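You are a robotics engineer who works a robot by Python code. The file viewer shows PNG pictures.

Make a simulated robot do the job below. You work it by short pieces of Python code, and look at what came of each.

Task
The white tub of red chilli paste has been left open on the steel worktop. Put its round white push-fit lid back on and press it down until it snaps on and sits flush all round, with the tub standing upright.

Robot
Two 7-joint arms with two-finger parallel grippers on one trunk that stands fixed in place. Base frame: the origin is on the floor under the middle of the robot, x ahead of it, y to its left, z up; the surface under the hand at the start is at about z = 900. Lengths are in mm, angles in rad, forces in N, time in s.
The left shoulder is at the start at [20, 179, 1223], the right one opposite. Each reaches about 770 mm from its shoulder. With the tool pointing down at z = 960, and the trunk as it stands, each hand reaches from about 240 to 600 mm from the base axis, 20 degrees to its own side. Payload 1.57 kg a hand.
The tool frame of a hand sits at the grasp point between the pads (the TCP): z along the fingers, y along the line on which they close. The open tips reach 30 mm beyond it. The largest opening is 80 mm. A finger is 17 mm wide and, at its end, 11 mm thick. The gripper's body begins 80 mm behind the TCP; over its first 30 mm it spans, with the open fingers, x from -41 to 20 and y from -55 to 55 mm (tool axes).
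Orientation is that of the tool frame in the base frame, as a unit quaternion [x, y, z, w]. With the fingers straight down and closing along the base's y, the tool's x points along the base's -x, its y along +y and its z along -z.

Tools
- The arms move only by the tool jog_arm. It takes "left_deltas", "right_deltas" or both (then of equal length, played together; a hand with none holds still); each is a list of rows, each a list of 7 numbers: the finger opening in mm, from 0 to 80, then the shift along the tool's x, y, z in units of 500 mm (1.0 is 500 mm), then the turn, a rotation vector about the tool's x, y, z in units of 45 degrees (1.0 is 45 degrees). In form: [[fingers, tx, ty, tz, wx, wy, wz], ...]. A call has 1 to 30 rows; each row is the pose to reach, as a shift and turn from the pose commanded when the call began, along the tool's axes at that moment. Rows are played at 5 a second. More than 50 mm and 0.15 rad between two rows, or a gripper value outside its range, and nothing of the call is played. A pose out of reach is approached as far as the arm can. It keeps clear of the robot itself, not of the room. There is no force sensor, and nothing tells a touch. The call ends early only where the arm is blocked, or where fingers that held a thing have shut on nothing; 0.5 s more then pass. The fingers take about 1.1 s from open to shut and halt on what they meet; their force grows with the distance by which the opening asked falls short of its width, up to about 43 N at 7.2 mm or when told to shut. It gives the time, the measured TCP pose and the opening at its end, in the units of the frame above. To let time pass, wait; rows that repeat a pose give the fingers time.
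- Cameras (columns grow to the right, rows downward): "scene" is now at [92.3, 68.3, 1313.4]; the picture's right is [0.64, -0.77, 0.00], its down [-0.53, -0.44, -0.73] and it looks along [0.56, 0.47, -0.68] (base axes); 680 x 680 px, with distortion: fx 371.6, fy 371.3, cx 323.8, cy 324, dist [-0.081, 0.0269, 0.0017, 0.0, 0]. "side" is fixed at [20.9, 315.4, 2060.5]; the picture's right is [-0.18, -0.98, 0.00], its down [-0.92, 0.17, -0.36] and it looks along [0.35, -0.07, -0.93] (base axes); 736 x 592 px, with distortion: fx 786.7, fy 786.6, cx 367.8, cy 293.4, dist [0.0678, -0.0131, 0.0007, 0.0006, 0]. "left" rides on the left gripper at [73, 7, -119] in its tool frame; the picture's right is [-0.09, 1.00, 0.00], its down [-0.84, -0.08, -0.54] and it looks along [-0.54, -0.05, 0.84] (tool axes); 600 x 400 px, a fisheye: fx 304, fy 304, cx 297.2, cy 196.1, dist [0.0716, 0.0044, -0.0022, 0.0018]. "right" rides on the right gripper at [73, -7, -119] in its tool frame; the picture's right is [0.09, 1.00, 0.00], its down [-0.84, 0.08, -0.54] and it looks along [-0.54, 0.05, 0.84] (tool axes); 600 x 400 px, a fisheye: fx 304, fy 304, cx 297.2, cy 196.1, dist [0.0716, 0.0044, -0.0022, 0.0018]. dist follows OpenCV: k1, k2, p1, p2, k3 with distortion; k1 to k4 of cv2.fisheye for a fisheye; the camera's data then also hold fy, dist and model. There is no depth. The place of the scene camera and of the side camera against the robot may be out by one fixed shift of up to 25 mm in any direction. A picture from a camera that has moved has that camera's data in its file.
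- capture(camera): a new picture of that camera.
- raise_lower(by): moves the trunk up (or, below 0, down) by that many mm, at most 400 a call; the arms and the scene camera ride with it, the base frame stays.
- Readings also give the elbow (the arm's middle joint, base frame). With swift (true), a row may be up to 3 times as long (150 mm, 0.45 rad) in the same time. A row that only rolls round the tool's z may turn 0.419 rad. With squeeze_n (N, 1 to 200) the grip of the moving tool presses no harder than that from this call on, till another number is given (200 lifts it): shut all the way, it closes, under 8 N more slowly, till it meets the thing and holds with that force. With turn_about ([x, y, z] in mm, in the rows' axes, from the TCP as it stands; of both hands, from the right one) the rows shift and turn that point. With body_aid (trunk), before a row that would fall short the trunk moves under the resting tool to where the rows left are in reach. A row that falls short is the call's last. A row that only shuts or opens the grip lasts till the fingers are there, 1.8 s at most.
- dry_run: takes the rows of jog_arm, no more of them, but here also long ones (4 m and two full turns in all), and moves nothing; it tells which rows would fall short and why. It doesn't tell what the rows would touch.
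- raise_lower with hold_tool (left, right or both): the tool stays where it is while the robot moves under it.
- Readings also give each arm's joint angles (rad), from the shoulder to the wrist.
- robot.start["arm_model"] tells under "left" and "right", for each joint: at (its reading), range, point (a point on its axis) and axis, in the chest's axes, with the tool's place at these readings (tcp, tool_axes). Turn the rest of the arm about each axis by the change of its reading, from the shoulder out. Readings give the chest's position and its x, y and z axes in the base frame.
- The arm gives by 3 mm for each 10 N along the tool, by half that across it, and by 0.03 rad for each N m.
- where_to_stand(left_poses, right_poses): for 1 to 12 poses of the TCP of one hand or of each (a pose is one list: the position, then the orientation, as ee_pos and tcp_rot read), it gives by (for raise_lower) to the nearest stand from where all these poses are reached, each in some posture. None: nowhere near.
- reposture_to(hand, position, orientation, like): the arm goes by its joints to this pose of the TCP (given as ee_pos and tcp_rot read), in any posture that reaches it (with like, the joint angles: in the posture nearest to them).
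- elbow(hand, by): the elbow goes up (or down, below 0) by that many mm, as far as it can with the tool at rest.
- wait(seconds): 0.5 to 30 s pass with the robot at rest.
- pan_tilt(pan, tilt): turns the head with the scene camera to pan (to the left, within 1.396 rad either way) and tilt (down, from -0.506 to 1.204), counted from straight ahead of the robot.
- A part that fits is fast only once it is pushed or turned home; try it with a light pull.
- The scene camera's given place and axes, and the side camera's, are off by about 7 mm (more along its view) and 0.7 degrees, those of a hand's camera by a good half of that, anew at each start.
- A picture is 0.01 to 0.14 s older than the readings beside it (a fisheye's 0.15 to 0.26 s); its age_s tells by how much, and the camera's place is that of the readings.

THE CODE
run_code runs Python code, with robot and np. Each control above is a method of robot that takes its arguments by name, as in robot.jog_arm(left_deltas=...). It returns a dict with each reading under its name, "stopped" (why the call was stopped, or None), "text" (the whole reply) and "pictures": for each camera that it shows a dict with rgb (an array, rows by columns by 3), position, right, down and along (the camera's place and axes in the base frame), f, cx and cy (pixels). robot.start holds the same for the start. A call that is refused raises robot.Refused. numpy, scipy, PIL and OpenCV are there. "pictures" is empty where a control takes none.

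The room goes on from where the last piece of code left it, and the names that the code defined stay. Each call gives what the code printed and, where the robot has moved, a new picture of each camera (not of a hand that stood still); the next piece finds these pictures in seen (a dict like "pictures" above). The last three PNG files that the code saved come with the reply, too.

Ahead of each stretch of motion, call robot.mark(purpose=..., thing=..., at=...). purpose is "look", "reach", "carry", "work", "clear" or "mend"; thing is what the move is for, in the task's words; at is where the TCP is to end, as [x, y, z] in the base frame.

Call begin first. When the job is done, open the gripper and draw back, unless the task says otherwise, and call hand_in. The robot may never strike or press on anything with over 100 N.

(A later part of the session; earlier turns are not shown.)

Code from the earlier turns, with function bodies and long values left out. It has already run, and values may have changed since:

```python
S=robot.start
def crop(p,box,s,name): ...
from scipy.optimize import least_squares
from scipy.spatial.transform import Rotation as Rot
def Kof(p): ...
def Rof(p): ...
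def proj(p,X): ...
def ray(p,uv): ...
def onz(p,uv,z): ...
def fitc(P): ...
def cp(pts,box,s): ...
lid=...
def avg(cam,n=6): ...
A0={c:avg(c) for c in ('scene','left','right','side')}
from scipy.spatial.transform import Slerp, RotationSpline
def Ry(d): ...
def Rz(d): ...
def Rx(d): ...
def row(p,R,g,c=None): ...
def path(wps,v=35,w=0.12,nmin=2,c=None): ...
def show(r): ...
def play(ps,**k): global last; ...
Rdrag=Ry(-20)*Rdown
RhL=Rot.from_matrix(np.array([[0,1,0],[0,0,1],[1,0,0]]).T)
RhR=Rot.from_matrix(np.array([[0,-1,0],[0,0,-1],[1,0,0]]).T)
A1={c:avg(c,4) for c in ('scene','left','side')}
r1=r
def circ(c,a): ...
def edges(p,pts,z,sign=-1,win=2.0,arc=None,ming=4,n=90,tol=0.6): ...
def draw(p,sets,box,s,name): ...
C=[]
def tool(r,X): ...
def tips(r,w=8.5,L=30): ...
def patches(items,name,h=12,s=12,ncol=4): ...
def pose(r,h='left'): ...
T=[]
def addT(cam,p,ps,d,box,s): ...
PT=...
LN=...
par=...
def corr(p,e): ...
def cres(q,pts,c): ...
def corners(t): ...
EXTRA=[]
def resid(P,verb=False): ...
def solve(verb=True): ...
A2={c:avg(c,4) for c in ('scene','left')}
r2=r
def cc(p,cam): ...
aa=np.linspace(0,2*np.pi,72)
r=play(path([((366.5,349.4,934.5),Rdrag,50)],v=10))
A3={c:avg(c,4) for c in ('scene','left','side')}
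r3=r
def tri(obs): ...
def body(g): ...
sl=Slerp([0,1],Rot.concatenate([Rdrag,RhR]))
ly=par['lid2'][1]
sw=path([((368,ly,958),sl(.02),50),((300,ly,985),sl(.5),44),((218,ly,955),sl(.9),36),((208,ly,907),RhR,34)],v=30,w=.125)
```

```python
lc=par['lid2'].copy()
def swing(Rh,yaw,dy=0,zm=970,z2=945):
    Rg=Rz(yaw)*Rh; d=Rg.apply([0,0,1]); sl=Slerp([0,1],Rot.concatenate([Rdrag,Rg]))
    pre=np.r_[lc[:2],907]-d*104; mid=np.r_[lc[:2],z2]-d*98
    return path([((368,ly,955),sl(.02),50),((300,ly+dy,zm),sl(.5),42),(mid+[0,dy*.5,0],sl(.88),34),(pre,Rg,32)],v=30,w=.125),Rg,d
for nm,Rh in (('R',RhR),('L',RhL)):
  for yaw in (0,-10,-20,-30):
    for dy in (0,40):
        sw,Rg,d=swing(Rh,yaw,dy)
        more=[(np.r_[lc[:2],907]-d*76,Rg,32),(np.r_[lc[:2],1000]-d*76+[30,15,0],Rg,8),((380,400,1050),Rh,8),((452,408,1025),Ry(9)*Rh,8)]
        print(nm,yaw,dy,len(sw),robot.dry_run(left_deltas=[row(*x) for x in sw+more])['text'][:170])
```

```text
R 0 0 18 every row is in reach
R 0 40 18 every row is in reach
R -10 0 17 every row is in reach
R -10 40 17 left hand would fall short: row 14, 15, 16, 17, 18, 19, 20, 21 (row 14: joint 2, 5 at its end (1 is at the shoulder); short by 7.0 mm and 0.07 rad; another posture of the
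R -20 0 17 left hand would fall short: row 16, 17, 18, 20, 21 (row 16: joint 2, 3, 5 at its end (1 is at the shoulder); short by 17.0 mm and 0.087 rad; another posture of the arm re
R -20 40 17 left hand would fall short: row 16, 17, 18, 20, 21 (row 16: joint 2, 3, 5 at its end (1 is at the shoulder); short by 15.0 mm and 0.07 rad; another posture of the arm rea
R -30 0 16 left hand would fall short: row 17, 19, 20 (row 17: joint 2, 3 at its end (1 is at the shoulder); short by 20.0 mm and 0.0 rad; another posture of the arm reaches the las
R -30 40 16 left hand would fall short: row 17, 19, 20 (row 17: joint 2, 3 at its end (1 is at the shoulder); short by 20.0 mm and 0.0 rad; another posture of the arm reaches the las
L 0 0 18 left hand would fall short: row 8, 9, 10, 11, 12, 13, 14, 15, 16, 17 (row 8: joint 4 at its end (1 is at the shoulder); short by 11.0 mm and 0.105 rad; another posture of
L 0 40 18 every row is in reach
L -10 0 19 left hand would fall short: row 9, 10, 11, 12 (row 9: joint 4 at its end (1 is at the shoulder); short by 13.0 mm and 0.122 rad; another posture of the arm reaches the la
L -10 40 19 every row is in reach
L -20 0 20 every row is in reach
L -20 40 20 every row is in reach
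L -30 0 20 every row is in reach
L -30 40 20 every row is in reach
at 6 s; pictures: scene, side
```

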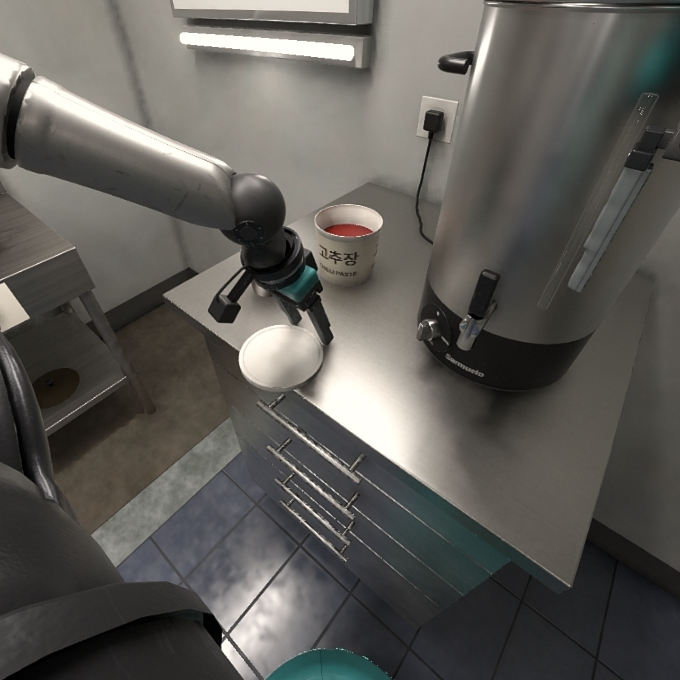

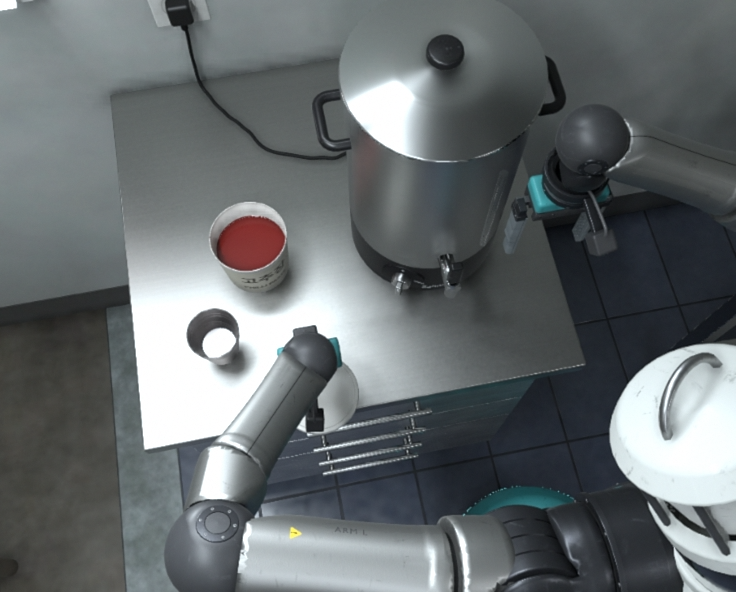

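```python
AM=S['arm_model']['left']; rng=np.array(AM['range'])
def fk(q,ch=np.array([-.6,-.4,1223.5])):
    R=np.eye(3);t=np.zeros(3);pts=[]
    for i in range(7):
        p=np.array(AM['point'][i]); pts.append(R@p+t+ch); Ri=Rot.from_rotvec(np.array(AM['axis'][i])*(q[i]-AM['at'][i])).as_matrix()
        t=R@(p-Ri@p)+t; R=R@Ri
    return R@np.array(AM['tcp'])+t+ch,Rot.from_matrix(R@np.array(AM['tool_axes']).T),pts
def ik(p,R,q0):
    def f(q):
        a,b,_=fk(q); return np.r_[(a-p),(b*R.inv()).as_rotvec()*300,(q-q0)*3]
    s=least_squares(f,np.clip(q0,rng[:,0]+.03,rng[:,1]-.03),bounds=(rng[:,0]+.02,rng[:,1]-.02)); return s.x,np.linalg.norm(s.fun[:6])
for nm,Rh,yaw,dy in (('R',RhR,0,10),('L',RhL,-15,30)):
    sw,Rg,d=swing(Rh,yaw,dy); q=np.array(last['left_joint angles'])
    for p,R,g in sw:
        q,e=ik(p,R,q); B=p+R.apply(body(g)); m=B[:,0]>248; print(nm,p,q,round(e,1),fk(q)[2][3].round(),round(B[m,2].min(),1) if m.any() else None)
for nm,Rh,yaws in (('R',RhR,(-4,0,5,10)),('L',RhL,(-10,-15))):
  for yaw in yaws:
    o=[]
    for dy in (0,20,40):
      for zm,z2 in ((965,940),(975,950),(985,955)):
        sw,Rg,d=swing(Rh,yaw,dy,zm,z2)
        more=[(np.r_[lc[:2],907]-d*76,Rg,32),(np.r_[lc[:2],1000]-d*76+[30,15,0],Rg,8),((380,400,1050),Rh,8),((452,408,1025),Ry(9)*Rh,8),((420,408,1030),Ry(9)*Rh,8),((480,408,1090),Ry(45)*Rh,8),((537,408,1070),Ry(90)*Rh,8),((537,408,1020),Ry(90)*Rh,8)]
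        o.append(robot.dry_run(left_deltas=[row(*x) for x in sw+more])['text'].replace('left hand would fall short:','')[:9])
    print(nm,yaw,o)
```

```text
R [367.48 348.63 946.45] [-0.56  1.82  0.12  2.08  1.27 -0.79  0.78] 0.0 [  83.  460. 1273.] 914.9
R [367.81 348.19 956.42] [-0.42  1.76  0.04  2.09  1.28 -0.81  0.76] 0.0 [  68.  465. 1262.] 923.5
R [364.68 348.94 960.57] [-0.2   1.83 -0.26  2.11  1.31 -0.61  0.84] 0.1 [  60.  462. 1285.] 925.0
R [358.24 350.38 963.82] [-0.07  1.9  -0.48  2.14  1.28 -0.42  0.94] 0.0 [  50.  459. 1303.] 925.9
R [349.23 352.25 966.26] [ 0.06  1.93 -0.68  2.17  1.19 -0.27  1.07] 0.1 [  36.  458. 1310.] 926.4
R [338.38 354.24 968.  ] [ 0.28  1.92 -0.94  2.2   1.05 -0.17  1.22] 0.1 [  14.  460. 1304.] 926.7
R [326.44 356.07 969.14] [ 0.6   1.92 -1.27  2.22  0.91 -0.11  1.34] 0.2 [ -15.  462. 1289.] 926.9
R [314.14 357.46 969.77] [ 0.94  1.95 -1.62  2.24  0.83 -0.06  1.39] 0.1 [ -46.  460. 1270.] 927.1
R [302.22 358.12 969.99] [ 1.21  2.   -1.9   2.25  0.81 -0.    1.38] 0.1 [ -76.  454. 1249.] 927.4
R [289.37 358.02 969.49] [ 1.39  2.08 -2.1   2.25  0.83  0.07  1.35] 0.0 [-102.  445. 1231.] 927.4
R [272.98 357.57 967.47] [ 1.48  2.16 -2.25  2.25  0.84  0.16  1.32] 0.0 [-125.  433. 1218.] 926.4
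R [255.12 356.83 964.02] [ 1.54  2.23 -2.37  2.24  0.85  0.28  1.3 ] 0.0 [-145.  421. 1209.] 924.5
R [238.01 355.84 959.23] [ 1.58  2.29 -2.49  2.22  0.84  0.4   1.3 ] 0.0 [-159.  409. 1199.] 921.6
R [223.85 354.65 953.19] [ 1.3   2.03 -2.55  2.18  1.25  0.85  1.  ] 0.2 [ -97.  447. 1232.] 921.9
R [214.86 353.32 945.99] [ 1.06  1.78 -2.55  2.14  1.41  1.25  0.96] 0.1 [ -31.  467. 1225.] 970.9
R [210.43 351.22 931.21] [ 0.9   1.55 -2.55  2.07  1.53  1.56  0.97] 0.1 [  21.  470. 1192.] None
R [208.58 349.19 915.24] [ 0.8   1.4  -2.53  2.    1.61  1.74  1.01] 0.0 [  51.  463. 1161.] None
R [208.2  348.14 907.  ] [ 0.76  1.33 -2.52  1.96  1.65  1.82  1.03] 0.0 [  61.  458. 1146.] None
L [367.47 348.61 946.54] [-0.57  1.84  0.12  2.09  1.24 -0.79  0.79] 0.0 [  86.  459. 1275.] 915.0
L [367.83 348.24 956.37] [-0.49  1.81  0.08  2.13  1.18 -0.82  0.78] 0.0 [  78.  461. 1274.] 923.7
L [365.01 349.87 960.34] [-0.36  1.79 -0.07  2.2   1.01 -0.83  0.82] 0.1 [  67.  464. 1270.] 925.3
L [359.21 353.12 963.48] [-0.22  1.83 -0.27  2.27  0.82 -0.78  0.9 ] 0.1 [  61.  462. 1283.] 926.4
L [351.05 357.49 965.89] [-0.11  1.87 -0.45  2.33  0.59 -0.75  1.01] 0.1 [  53.  461. 1293.] 927.1
L [341.16 362.48 967.66] [-0.02  1.9  -0.63  2.38  0.33 -0.73  1.11] 0.1 [  44.  460. 1300.] 927.5
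L [330.16 367.6  968.86] [ 0.05  1.92 -0.81  2.42  0.05 -0.74  1.22] 0.0 [  35.  460. 1305.] 927.7
L [318.68 372.35 969.59] [ 0.1   1.93 -0.97  2.44 -0.23 -0.77  1.32] 0.0 [  27.  459. 1307.] 927.9
L [307.34 376.24 969.94] [ 0.12  1.94 -1.1   2.45 -0.5  -0.82  1.4 ] 0.0 [  22.  459. 1307.] 928.2
L [296.49 378.86 969.93] [ 0.11  1.94 -1.21  2.43 -0.74 -0.9   1.46] 0.0 [  20.  460. 1304.] 928.4
L [283.1  381.16 968.8 ] [ 0.09  1.92 -1.3   2.4  -0.97 -0.99  1.51] 0.0 [  20.  461. 1299.] 927.9
L [267.52 383.39 966.36] [ 0.05  1.9  -1.39  2.35 -1.16 -1.1   1.53] 0.0 [  21.  463. 1291.] 926.6
L [251.46 385.39 962.68] [ 0.01  1.86 -1.45  2.29 -1.33 -1.21  1.52] 0.0 [  22.  466. 1279.] 924.4
L [236.63 387.02 957.85] [-0.02  1.81 -1.51  2.2  -1.47 -1.31  1.5 ] 0.0 [  22.  468. 1265.] 921.4
L [224.76 388.1  951.94] [-0.04  1.75 -1.54  2.11 -1.58 -1.4   1.47] 0.0 [  21.  470. 1249.] 917.6
L [217.55 388.5  945.03] [-0.05  1.7  -1.55  2.01 -1.67 -1.46  1.43] 0.0 [  20.  471. 1232.] 957.0
L [213.69 383.98 929.85] [-0.06  1.61 -1.56  1.89 -1.76 -1.51  1.38] 0.0 [  19.  471. 1206.] None
L [212.08 378.08 914.72] [-0.05  1.54 -1.55  1.79 -1.81 -1.53  1.34] 0.0 [  18.  469. 1185.] None
L [211.74 375.06 907.  ] [-0.05  1.5  -1.55  1.74 -1.83 -1.54  1.33] 0.0 [  17.  467. 1175.] None
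R -4 [' row 25, ', ' row 25, ', ' row 25, ', ' row 25, ', ' row 25, ', ' row 25, ', ' row 14, ', ' row 14, ', ' row 14, ']
R 0 [' row 25, ', ' row 15, ', ' row 15, ', ' row 25, ', ' row 25, ', ' row 25, ', ' row 25, ', ' row 25, ', ' row 25, ']
R 5 [' row 14, ', ' row 25, ', ' row 25, ', ' row 25, ', ' row 25, ', ' row 15, ', ' row 25, ', ' row 25, ', ' row 25, ']
R 10 [' row 14, ', ' row 26, ', ' row 26, ', ' row 26, ', ' row 15, ', ' row 26, ', ' row 15, ', ' row 26, ', ' row 26, ']
L -10 [' row 9, 1', ' row 8, 9', ' row 8, 9', ' row 26, ', ' row 26, ', ' row 9, 1', ' row 26, ', ' row 26, ', ' row 26, ']
L -15 [' row 26, ', ' row 9, 1', ' row 8, 9', ' row 26, ', ' row 26, ', ' row 26, ', ' row 26, ', ' row 26, ', ' row 26, ']
at 6 s; pictures: scene, side
```

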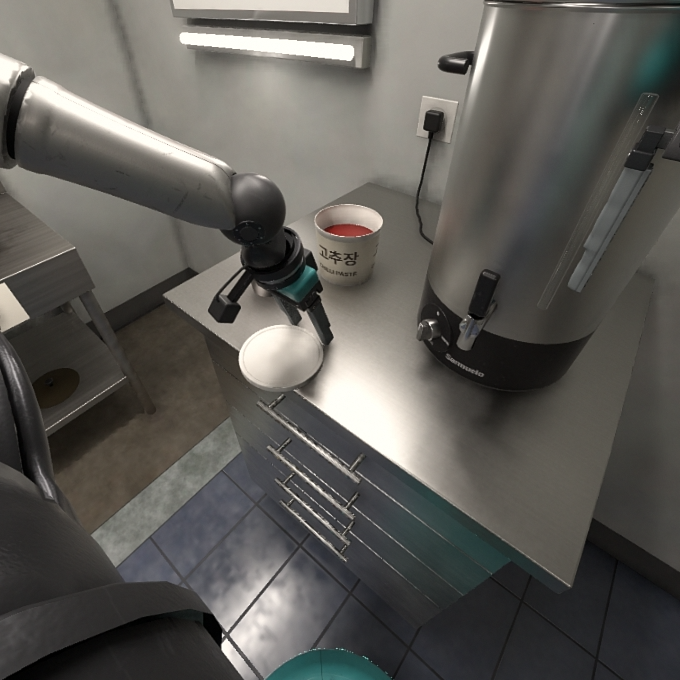

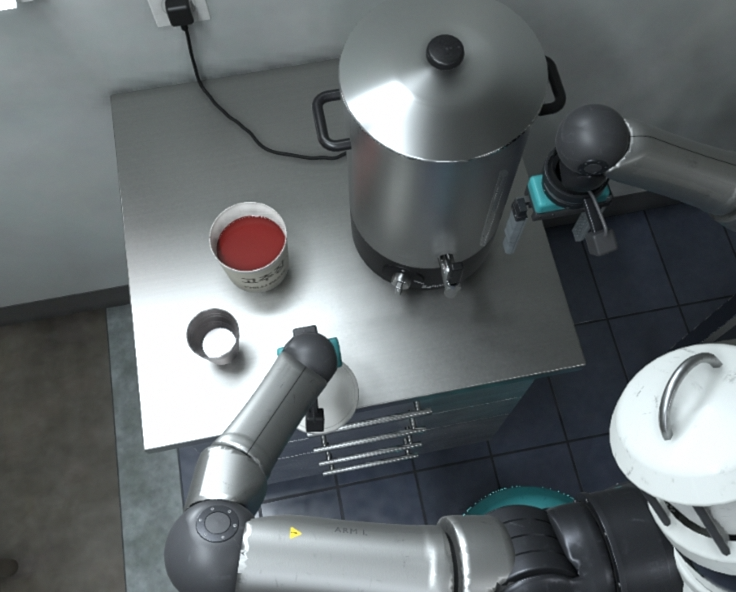

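```python
sw,Rg,d=swing(RhL,-15,30,975,952)
print(robot.dry_run(left_deltas=[row(*x) for x in sw])['text'])
robot.mark(purpose="reach",thing="round white push-fit lid",at=list(map(float,np.r_[lc[:2],906]-d*75)))
r=play(sw)
A4={c:avg(c,4) for c in ('scene','left','side')}; r4=r
draw(A4['left'],[proj(cc(A4['left'],'left'),circ(par[k],aa)) for k in('lid2','rim')],(100,0,500,300),3,'a.png')
crop(A4['scene'],(150,300,350,450),6,'b.png')
```

```text
every row is in reach
t 10.4 stopped None pos [212.3, 375.4, 906.2] rot [0.561, 0.431, 0.432, 0.56] gap 33.2 
 q [0.105, 1.496, -1.719, 1.745, -1.824, -1.55, 1.319] elbow [22.9, 467.5, 1172.8] chest [-0.6, -0.4, 1223.5]
 err [ 0.56  0.34 -0.8 ] [ 0.11 -0.01  0.18]
at 10 s; pictures: scene, left, side, a.png, b.png
```

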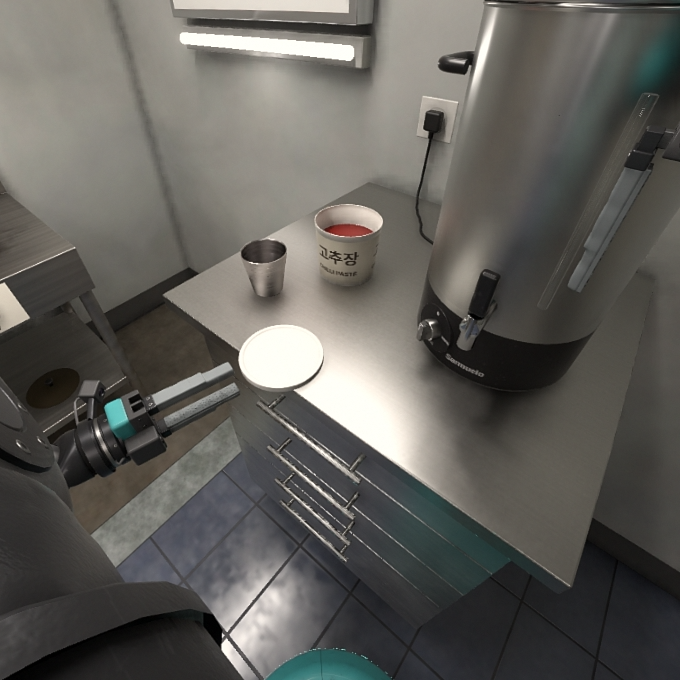

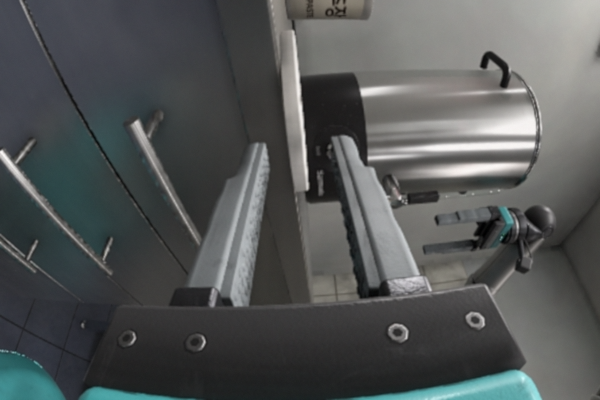

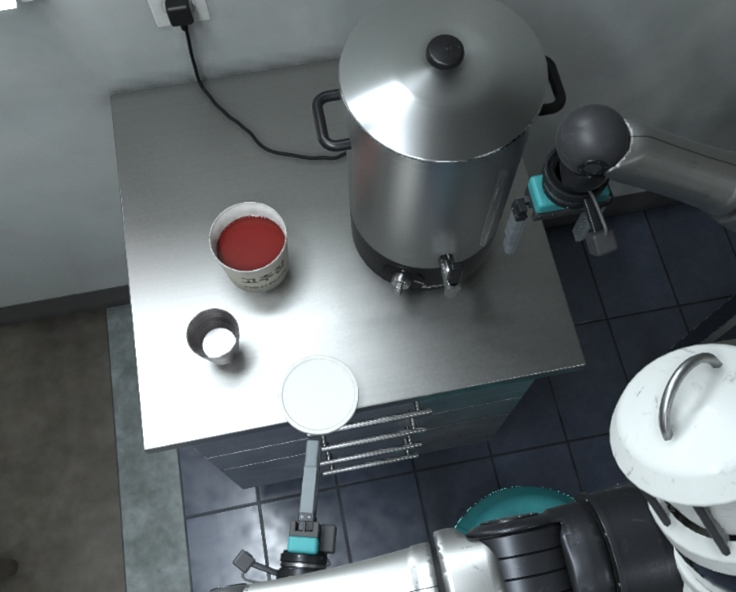

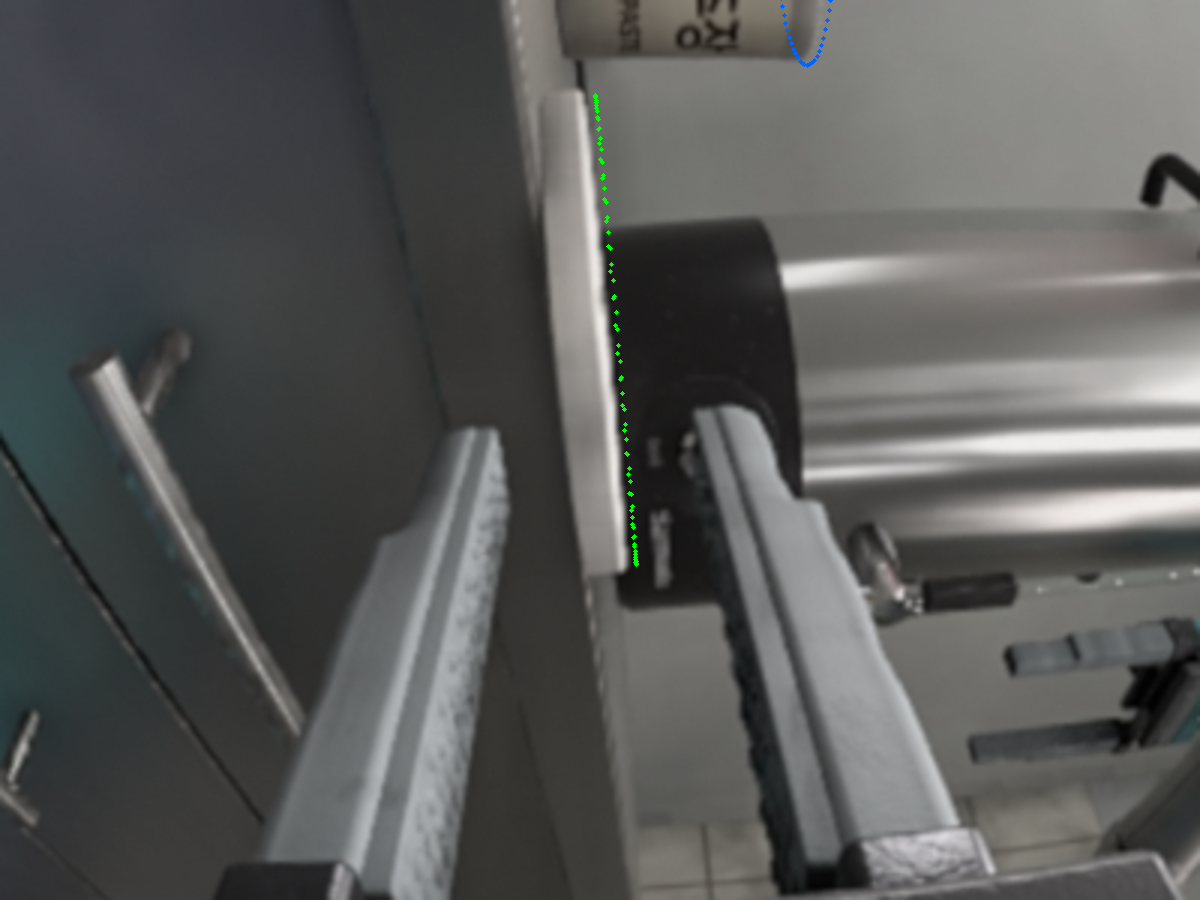

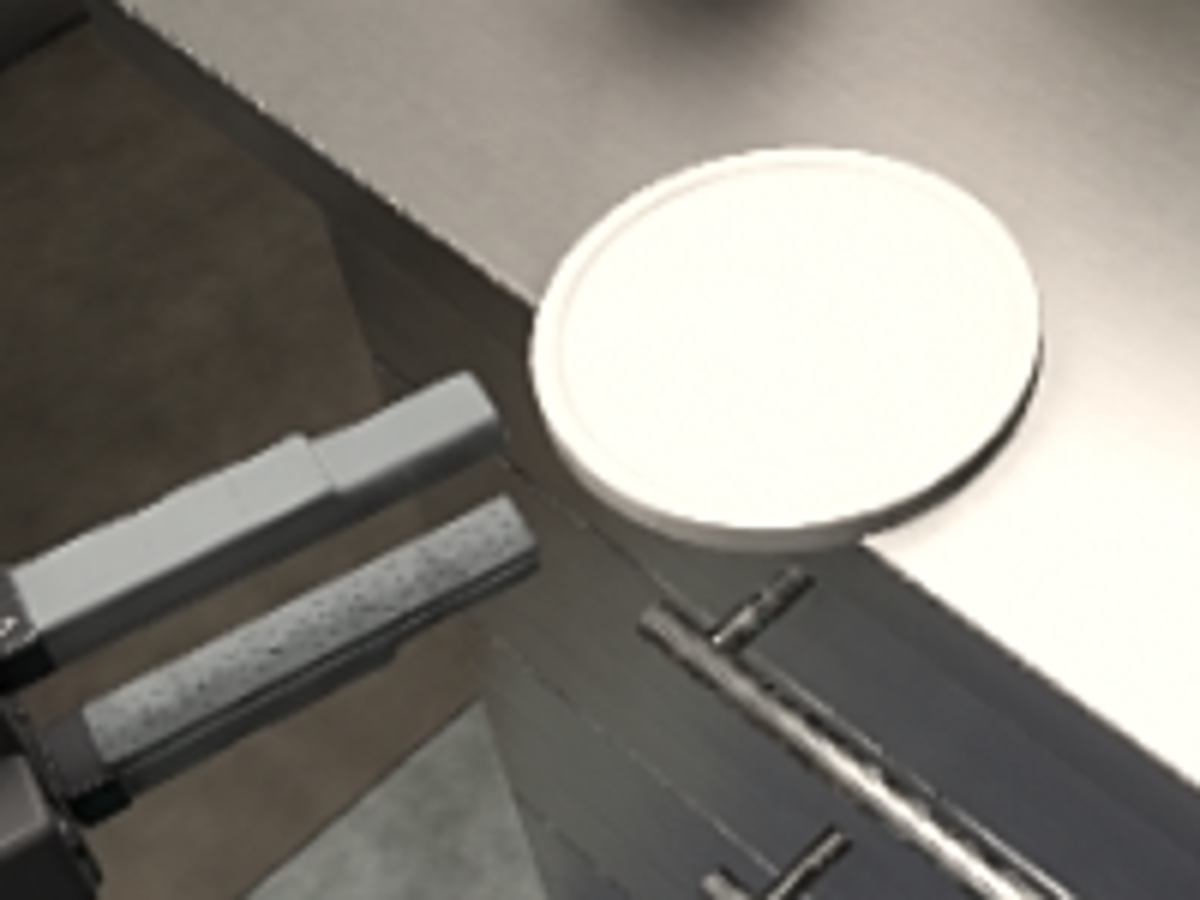

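```python
addT('left',A4['left'],pose(r4),{(1,-1):(497,429),(1,1):(694,410)},(100,0),3)
addT('scene',A4['scene'],pose(r4),{(1,-1):(506,495),(-1,-1):(537,545),(-1,1):(503,448)},(150,300),6)
C.append(('side',A4['side'],'lid2',edges(cc(A4['side'],'side'),np.array([(282,394),(320,356),(358,394),(320,432),(293,421),(347,421)]),909,win=1.5)))
# top and bottom edge of the lid's skirt seen edge-on
g=A4['left']['rgb'].astype(float).mean(2)
def hedge(g,v,u0,u1,sign):
    d=sign*np.diff(g[v-1:v+2,u0:u1].mean(0)); k=d.argmax(); w=np.clip(d-.5*d[k],0,None)*(abs(np.arange(len(d))-k)<3); return (u0+.5+w@np.arange(len(d))/w.sum(),v)
top=np.array([hedge(g,v,int(294+(v-30)*.09)-4,int(294+(v-30)*.09)+5,-1) for v in range(36,188,12)])
bot=np.array([hedge(g,v,int(280+(v-70)*.11)-4,int(280+(v-70)*.11)+5,1) for v in range(80,188,12)])
def oncyl(q,uv,c,far=False):
    v=ray(q,uv); o=q['position'][:2]-c[:2]; a=(v[:,:2]**2).sum(1); b=v[:,:2]@o; D=np.maximum(b*b-a*(o@o-c[3]**2),0); t=(-b+(1 if far else -1)*np.sqrt(D))/a; return q['position']+v*t[:,None]
print(oncyl(cc(A4['left'],'left'),top,par['lid2'])[:,2],oncyl(cc(A4['left'],'left'),bot,par['lid2'])[:,2])
top4=top
EXTRA.append(lambda P:(oncyl(corr(A4['left'],P['left']),top4,P['lid2'])[:,2]-P['lid2'][2])/.8)
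T=[(a,b,(c[0],c[1],c[2]+1.0),d_,e) for a,b,c,d_,e in T]
solve(True)
print(oncyl(cc(A4['left'],'left'),top,par['lid2'])[:,2],oncyl(cc(A4['left'],'left'),bot,par['lid2'])[:,2])
draw(A4['left'],[proj(cc(A4['left'],'left'),circ(par[k],aa)) for k in('lid2','rim')],(260,0,400,110),8,'a.png')
draw(A4['side'],[proj(cc(A4['side'],'side'),circ(par['lid2'],aa)),proj(cc(A4['side'],'side'),tips(r4))],(230,340,380,590),5,'b.png')
for p,rr in ((A2['left'],r2),(A3['left'],r3),(A4['left'],r4)):
    ps=pose(rr); print(ps[1].inv().apply(p['position']-ps[0]), ps[1].inv().apply(Rof(p)).ravel()*100)
```

```text
[907.22 907.49 907.54 907.81 907.99 907.78 907.98 908.15 908.3  907.86 907.84 908.06 907.54] [897.6  897.46 897.42 897.44 897.56 897.56 897.49 897.4  897.53]
scene lid -0.31 0.18
left lid -0.32 0.34
left lid -0.75 0.62
right lid -0.55 0.33
side lid 0.53 0.54
scene rim 0.06 0.3
left rim -0.29 0.39
side rim 0.1 0.52
right rim 0.07 0.47
left lid 0.69 0.8
scene lid2 -0.41 0.28
left lid2 -0.29 0.67
side lid2 1.66 0.99
left (1, -1) [-0.69  0.3 ]
left (-1, -1) [-0.78  0.21]
left (1, 1) [-2.13  0.78]
left (-1, 1) [-2.4   0.82]
left (1, -1) [0.16 1.12]
left (-1, -1) [0.25 1.08]
left (1, 1) [-1.13  1.19]
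left (-1, 1) [-0.8   1.11]
scene (1, 1) [-0.74 -0.26]
scene (-1, 1) [-1.03 -0.6 ]
scene (1, -1) [0.28 0.74]
scene (1, 1) [-0.26 -0.27]
scene (-1, 1) [ 0.1  -0.57]
scene (1, -1) [-0.35 -0.47]
right (1, -1) [0.42 1.11]
right (-1, -1) [ 0.73 -0.52]
right (1, 1) [-0.91 -0.37]
right (-1, 1) [ 0.43 -1.05]
scene (1, 1) [-0.99 -0.14]
scene (-1, 1) [-0.85  0.49]
left (1, -1) [ 2.61 -2.37]
left (1, 1) [ 1.3 -1.5]
scene (1, -1) [-0.95  0.06]
scene (-1, -1) [-0.95 -0.51]
scene (-1, 1) [ 0.44 -0.33]
scene FL [-1.42  0.09]
scene FR [0.16 0.55]
scene BL [-0.05 -1.39]
left FL [0.64 1.2 ]
left FR [ 0.1 -0.5]
side FL [0.72 0.98]
side FR [-1.67 -0.22]
side BL [0.52 0.27]
left F [-0.57  2.14  1.08  0.85]
right F [ 0.77  0.19 -0.72]
right R [-2.07 -0.9   2.05]
left L [-0.89 -1.85]
cost 367.72249106567693
scene [-16.85  10.09  15.76  -0.7    0.1   -0.07] +- [0.87 0.67 0.65 0.07 0.09 0.07]
side [-13.95  14.25  10.88   0.41   0.09   0.84] +- [2.4  2.17 1.71 0.1  0.12 0.09]
left [-0.49  5.01  2.52 -0.11 -0.07  0.06] +- [0.17 0.21 0.26 0.04 0.03 0.08]
right [ 0.89 -3.83 -2.07  0.46 -0.13  0.36] +- [0.39 0.42 0.7  0.09 0.09 0.07]
lid [370.42 349.44 908.59  57.91] +- [0.18 0.15 0.22 0.09]
rim [541.36 409.92 998.17  57.74] +- [0.52 0.36 0.5  0.14]
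tab [281.86 611.   -49.68 906.05 896.95  -0.1 ] +- [0.42 0.84 0.69 1.97 0.96 0.09]
wL [ 7.89 30.58] +- [0.12 0.33]
lid2 [311.92 348.21 908.63  57.85] +- [0.19 0.17 0.22 0.1 ]
[907.82 908.06 908.08 908.33 908.5  908.28 908.47 908.64 908.79 908.36 908.35 908.59 908.11] [898.15 898.01 897.97 897.99 898.11 898.12 898.06 898.   898.16]
[  74.1     6.41 -116.96] [ -9.13  99.58   0.02 -83.53  -7.65 -54.44 -54.23  -4.98  83.88]
[  74.35    6.7  -119.31] [ -9.33  99.57   0.31 -83.84  -7.69 -53.96 -53.71  -5.3   84.18]
[  73.97    4.72 -118.87] [ -8.99  99.59  -0.26 -83.58  -7.69 -54.36 -54.17  -4.67  83.94]
at 10 s; pictures: a.png, b.png
```

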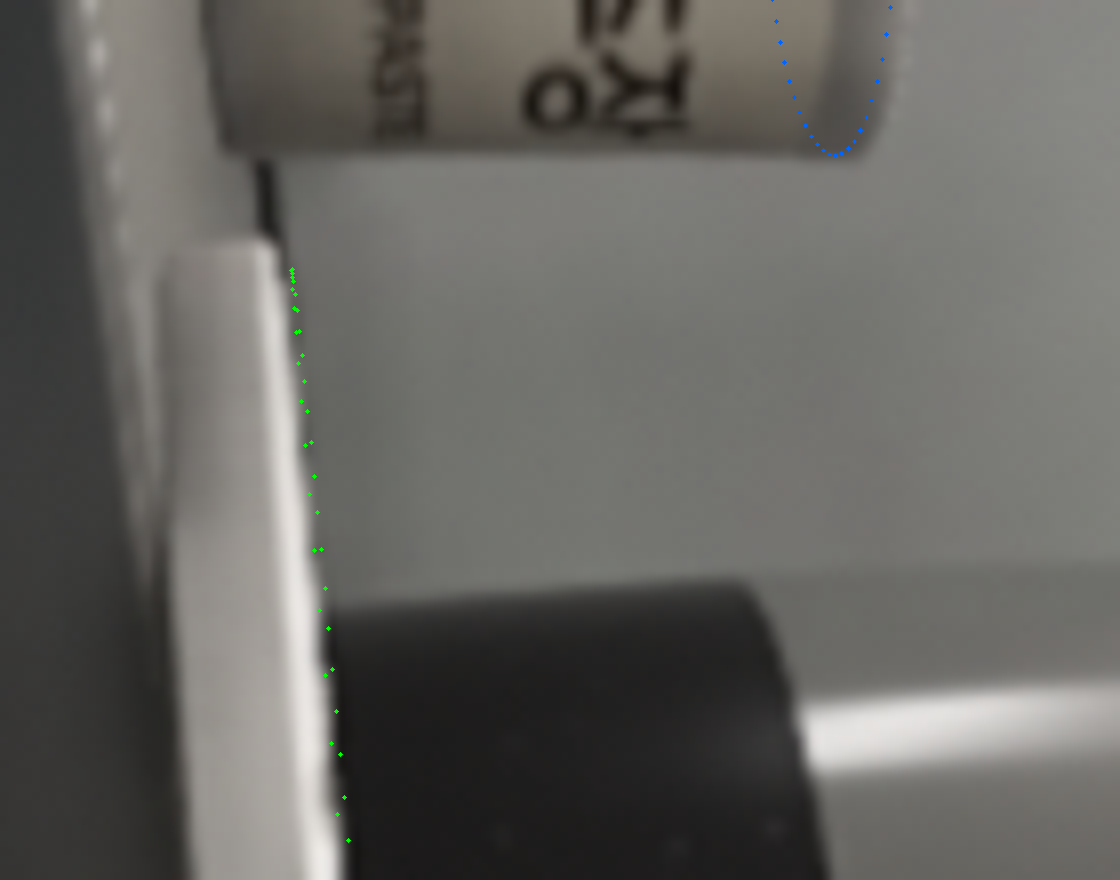

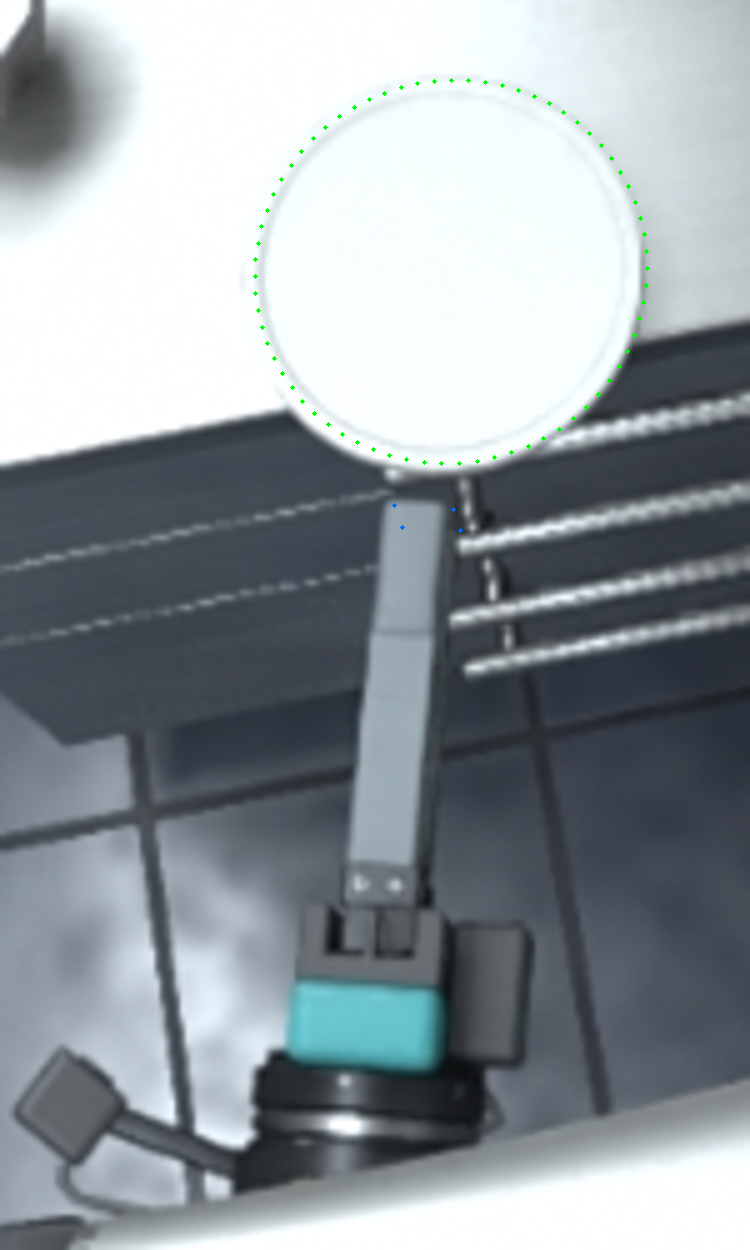

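```python
print(seen['left']['position'],A4['left']['position'],list(r4['pictures']),robot.capture(camera='left').keys())
C=[c for c in C if not(c[0]=='side' and c[2] in('lid','lid2'))]
C.append(('side',A4['side'],'lid2',cp([(244,275),(290,145),(450,77),(590,130),(645,270),(590,410),(450,472),(370,460),(300,418)],(230,340),5)))
C.append(('side',A1['side'],'lid',edges(A1['side'],lid['side'],909,arc=(170,300),win=1.2)))
VW={id(A0['left']):('v0',S),id(A1['left']):('v1',r1),id(A2['left']):('v2',r2),id(A3['left']):('v3',r3),id(A4['left']):('v4',r4)}
ps0=pose(S); mountR=ps0[1].inv().apply(Rof(A0['left'])); mountR=Rot.from_matrix(mountR).as_matrix(); mountp=np.array([73.5,7,-118.])
for k,_ in VW.values(): par[k]=np.zeros(6)
def tp(r,e): ps=pose(r); return ps[0]+e[:3],Rot.from_rotvec(np.radians(e[3:]))*ps[1]
def lcam(p,pos,R,e):
    q=dict(p); q['position']=pos+R.apply(mountp); q['right'],q['down'],q['along']=R.apply(mountR); return corr(q,e)
def cam_(p,cam,P):
    if cam=='left': k,r=VW[id(p)]; return lcam(p,*tp(r,P.get(k,np.zeros(6))),P['left'])
    return corr(p,P[cam])
def cc(p,cam): return cam_(p,cam,par)
par['bias']=np.array([0.2]); par['gap']=np.array([0.])
def vkey(ps):
    for k,r in VW.values():
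        if np.allclose(r['left_ee_pos'],ps[0]): return k
def cres(q,pts,c):
    a=np.linspace(0,2*np.pi,361); u=proj(q,circ(c,a)); k=np.argmin(((pts[:,None]-u[None,:-1])**2).sum(2),1)
    t=u[k+1]-u[k]; t/=np.linalg.norm(t,axis=1)[:,None]; n=np.c_[t[:,1],-t[:,0]]; n*=np.sign(((u[k]-u.mean(0))*n).sum(1))[:,None]; return ((pts-u[k])*n).sum(1)
def resid(P,verb=False):
    o=[P['scene']/[15,15,15,.6,.6,.6],P['side']/[15,15,15,.6,.6,.6],P['left']/[3,3,4,.35,.35,.35],P['right']/[3,3,4,.35,.35,.35],(P['wL']-[8.2,30])/[.5,.7],(P['bias']-.1)/.2,P['gap']/2]
    for k,_ in VW.values():
        if k in P: o.append(P[k]/[.6,.6,.6,.13,.13,.13])
    memo={}
    def cm(p,cam):
        if id(p) not in memo: memo[id(p)]=cam_(p,cam,P)
        return memo[id(p)]
    for cam,p,nm,pts in C:
        e=cres(cm(p,cam),pts,P[nm])-P['bias'][0]; o.append(e/.3*np.sqrt(6/len(e)))
        if verb: print(cam,nm,round(e.mean(),2),round(e.std(),2))
    for cam,p,ps,k,uv in T:
        v=P.get(vkey(ps),np.zeros(6)) if cam!='right' else np.zeros(6)
        e=proj(cm(p,cam),ps[0]+v[:3]+(Rot.from_rotvec(np.radians(v[3:]))*ps[1]).apply([k[0]*P['wL'][0],k[1]*(ps[2]+P['gap'][0])/2,P['wL'][1]]))[0]-uv; o.append(e/.7)
        if verb: print(cam,k,e)
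    cs=corners(P['tab'])
    for cam,p,nm,uv in PT:
        e=proj(cm(p,cam),cs[nm] if nm in cs else P[nm])[0]-uv; o.append(e/.7)
        if verb: print(cam,nm,e)
    for cam,p,nm,pts in LN:
        a,b={'F':('FL','FR'),'R':('FR','BR'),'L':('FL','BL')}[nm]; q=cm(p,cam); n=np.cross(cs[a]-q['position'],cs[b]-q['position']); e=ray(q,pts)@n/np.linalg.norm(n)*q['f']; o.append(e/1.5)
    for f in EXTRA: o.append(np.atleast_1d(f(P)))
    return np.concatenate(o)
bot4=bot
EXTRA=[lambda P:(P['lid2'][2:]-P['lid'][2:])/.05,
       lambda P:(oncyl(cam_(A4['left'],'left',P),top4,P['lid2'])[:,2]-P['lid2'][2]-.5)/1.5,
       lambda P:(oncyl(cam_(A4['left'],'left',P),bot4,P['lid2'])[:,2]-P['tab'][4])/1.5]
solve(True)
print(oncyl(cc(A4['left'],'left'),top,par['lid2'])[:,2],oncyl(cc(A4['left'],'left'),bot,par['lid2'])[:,2])
draw(A4['left'],[proj(cc(A4['left'],'left'),circ(par[k],aa)) for k in('lid2','rim')],(260,0,400,200),6,'a.png')
```

```text
[116.3 477.3 911.1] [116.3 477.3 911.1] [] dict_keys(['stopped', 'text', 'taken', 'pictures'])
scene lid -0.02 0.21
left lid -0.08 0.23
left lid 0.0 0.22
right lid 0.12 0.12
scene rim 0.02 0.22
left rim 0.19 0.18
side rim -0.12 0.18
right rim 0.0 0.26
left lid -0.01 0.15
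scene lid2 0.0 0.23
left lid2 -0.0 0.14
side lid2 0.32 0.43
side lid -0.28 0.45
left (1, -1) [ 0.34 -0.35]
left (-1, -1) [0.37 0.05]
left (1, 1) [-0.43 -0.42]
left (-1, 1) [-0.66  0.12]
left (1, -1) [-0.01 -0.19]
left (-1, -1) [0.15 0.43]
left (1, 1) [ 0.18 -0.24]
left (-1, 1) [0.46 0.33]
scene (1, 1) [-0.02 -0.1 ]
scene (-1, 1) [-0.13 -0.47]
scene (1, -1) [0.34 0.45]
scene (1, 1) [-0.59  0.18]
scene (-1, 1) [-0.08 -0.22]
scene (1, -1) [-0.52  0.12]
right (1, -1) [-0.13  0.56]
right (-1, -1) [ 0.05 -0.64]
right (1, 1) [-0.47  0.04]
right (-1, 1) [ 0.54 -0.32]
scene (1, 1) [-0.17 -0.59]
scene (-1, 1) [ 0.09 -0.07]
left (1, -1) [-0.77  0.05]
left (1, 1) [-0.17  0.51]
scene (1, -1) [-0.48  0.22]
scene (-1, -1) [-0.47 -0.24]
scene (-1, 1) [ 0.73 -0.43]
scene FL [0.25 0.49]
scene FR [-0.06  0.2 ]
scene BL [0.11 0.15]
left FL [-0.82  0.3 ]
left FR [-0.11  0.54]
side FL [-0.99  0.68]
side FR [-0.64  0.39]
side BL [-0.07  0.02]
cost 66.71373356556914
scene [-13.33  12.06  13.49  -0.46  -0.37  -0.07] +- [1.2  0.96 1.02 0.1  0.13 0.11]
side [-12.87  12.97  21.28   0.26   0.09   0.61] +- [1.96 2.85 2.34 0.14 0.09 0.13]
left [-1.21  5.2   2.17  0.16 -0.1   0.25] +- [0.36 0.44 0.66 0.11 0.12 0.12]
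right [ 0.32 -4.3  -3.22  0.16  0.11  0.04] +- [0.43 0.57 0.98 0.14 0.12 0.09]
lid [369.73 350.01 909.26  58.08] +- [0.41 0.32 0.54 0.25]
rim [ 536.22  407.98 1002.39   56.27] +- [0.66 0.58 0.7  0.31]
tab [280.39 607.92 -48.92 895.85 899.93  -0.05] +- [0.58 0.95 0.91 2.04 0.67 0.13]
wL [ 8.06 29.82] +- [0.11 0.49]
lid2 [310.43 348.49 909.27  58.11] +- [0.44 0.36 0.54 0.25]
v0 [ 0.26  0.35 -0.01  0.   -0.03 -0.01] +- [0.46 0.49 0.46 0.11 0.09 0.11]
v1 [-0.96  0.54 -0.35  0.03  0.12 -0.06] +- [0.38 0.35 0.36 0.12 0.12 0.12]
v2 [ 1.24  0.36  0.16  0.01 -0.06 -0.02] +- [0.38 0.34 0.35 0.13 0.12 0.13]
v3 [-0.65 -1.19 -0.01 -0.05  0.03  0.05] +- [0.42 0.39 0.39 0.13 0.13 0.13]
v4 [-0.06 -0.21  0.06 -0.01 -0.02 -0.01] +- [0.5  0.5  0.5  0.13 0.13 0.13]
bias [0.43] +- [0.14]
gap [0.77] +- [0.31]
[909.43 909.67 909.67 909.89 910.04 909.8  909.97 910.12 910.24 909.79 909.76 909.97 909.48] [899.8  899.65 899.6  899.61 899.73 899.73 899.66 899.6  899.79]
at 10 s; pictures: a.png
```

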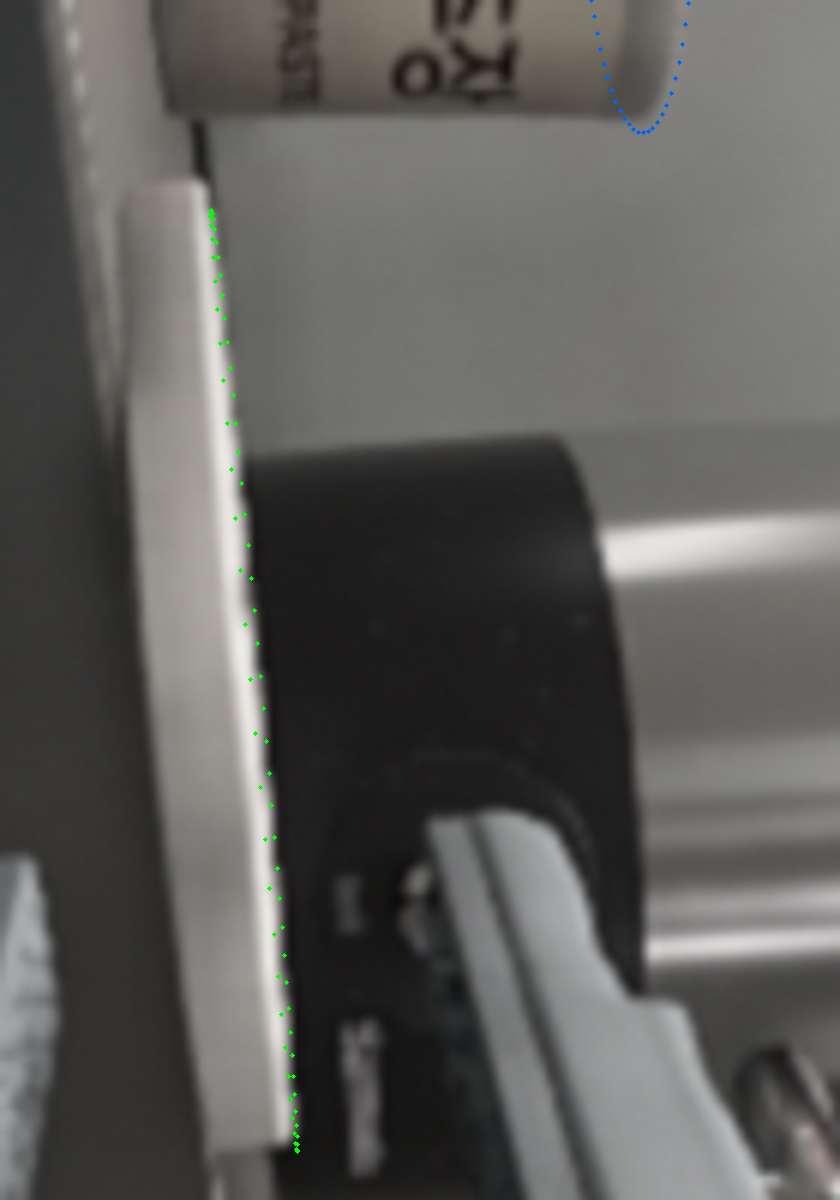

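```python
pg=np.array([310.3,349.0,906.0])-d*75.5
robot.mark(purpose="reach",thing="round white push-fit lid",at=list(map(float,pg)))
ps=path([(pg,Rg,24)],v=12)+[(pg,Rg,0)]
r=play(ps,squeeze_n=25)
A5={c:avg(c,4) for c in ('scene','left','side')}; r5=r
crop(A5['left'],(150,0,450,260),4,'a.png'); crop(A5['scene'],(150,300,350,450),6,'b.png')
```

```text
t 12.6 stopped None pos [236.2, 369.3, 904.4] rot [0.56, 0.43, 0.431, 0.562] gap 8.7 
 q [0.143, 1.489, -1.677, 1.758, -1.806, -1.473, 1.318] elbow [26.2, 467.8, 1171.4] chest [-0.6, -0.4, 1223.5]
 err [-1.17  0.76 -1.6 ] [-0.08 -0.16  0.  ]
at 13 s; pictures: scene, left, side, a.png, b.png
```

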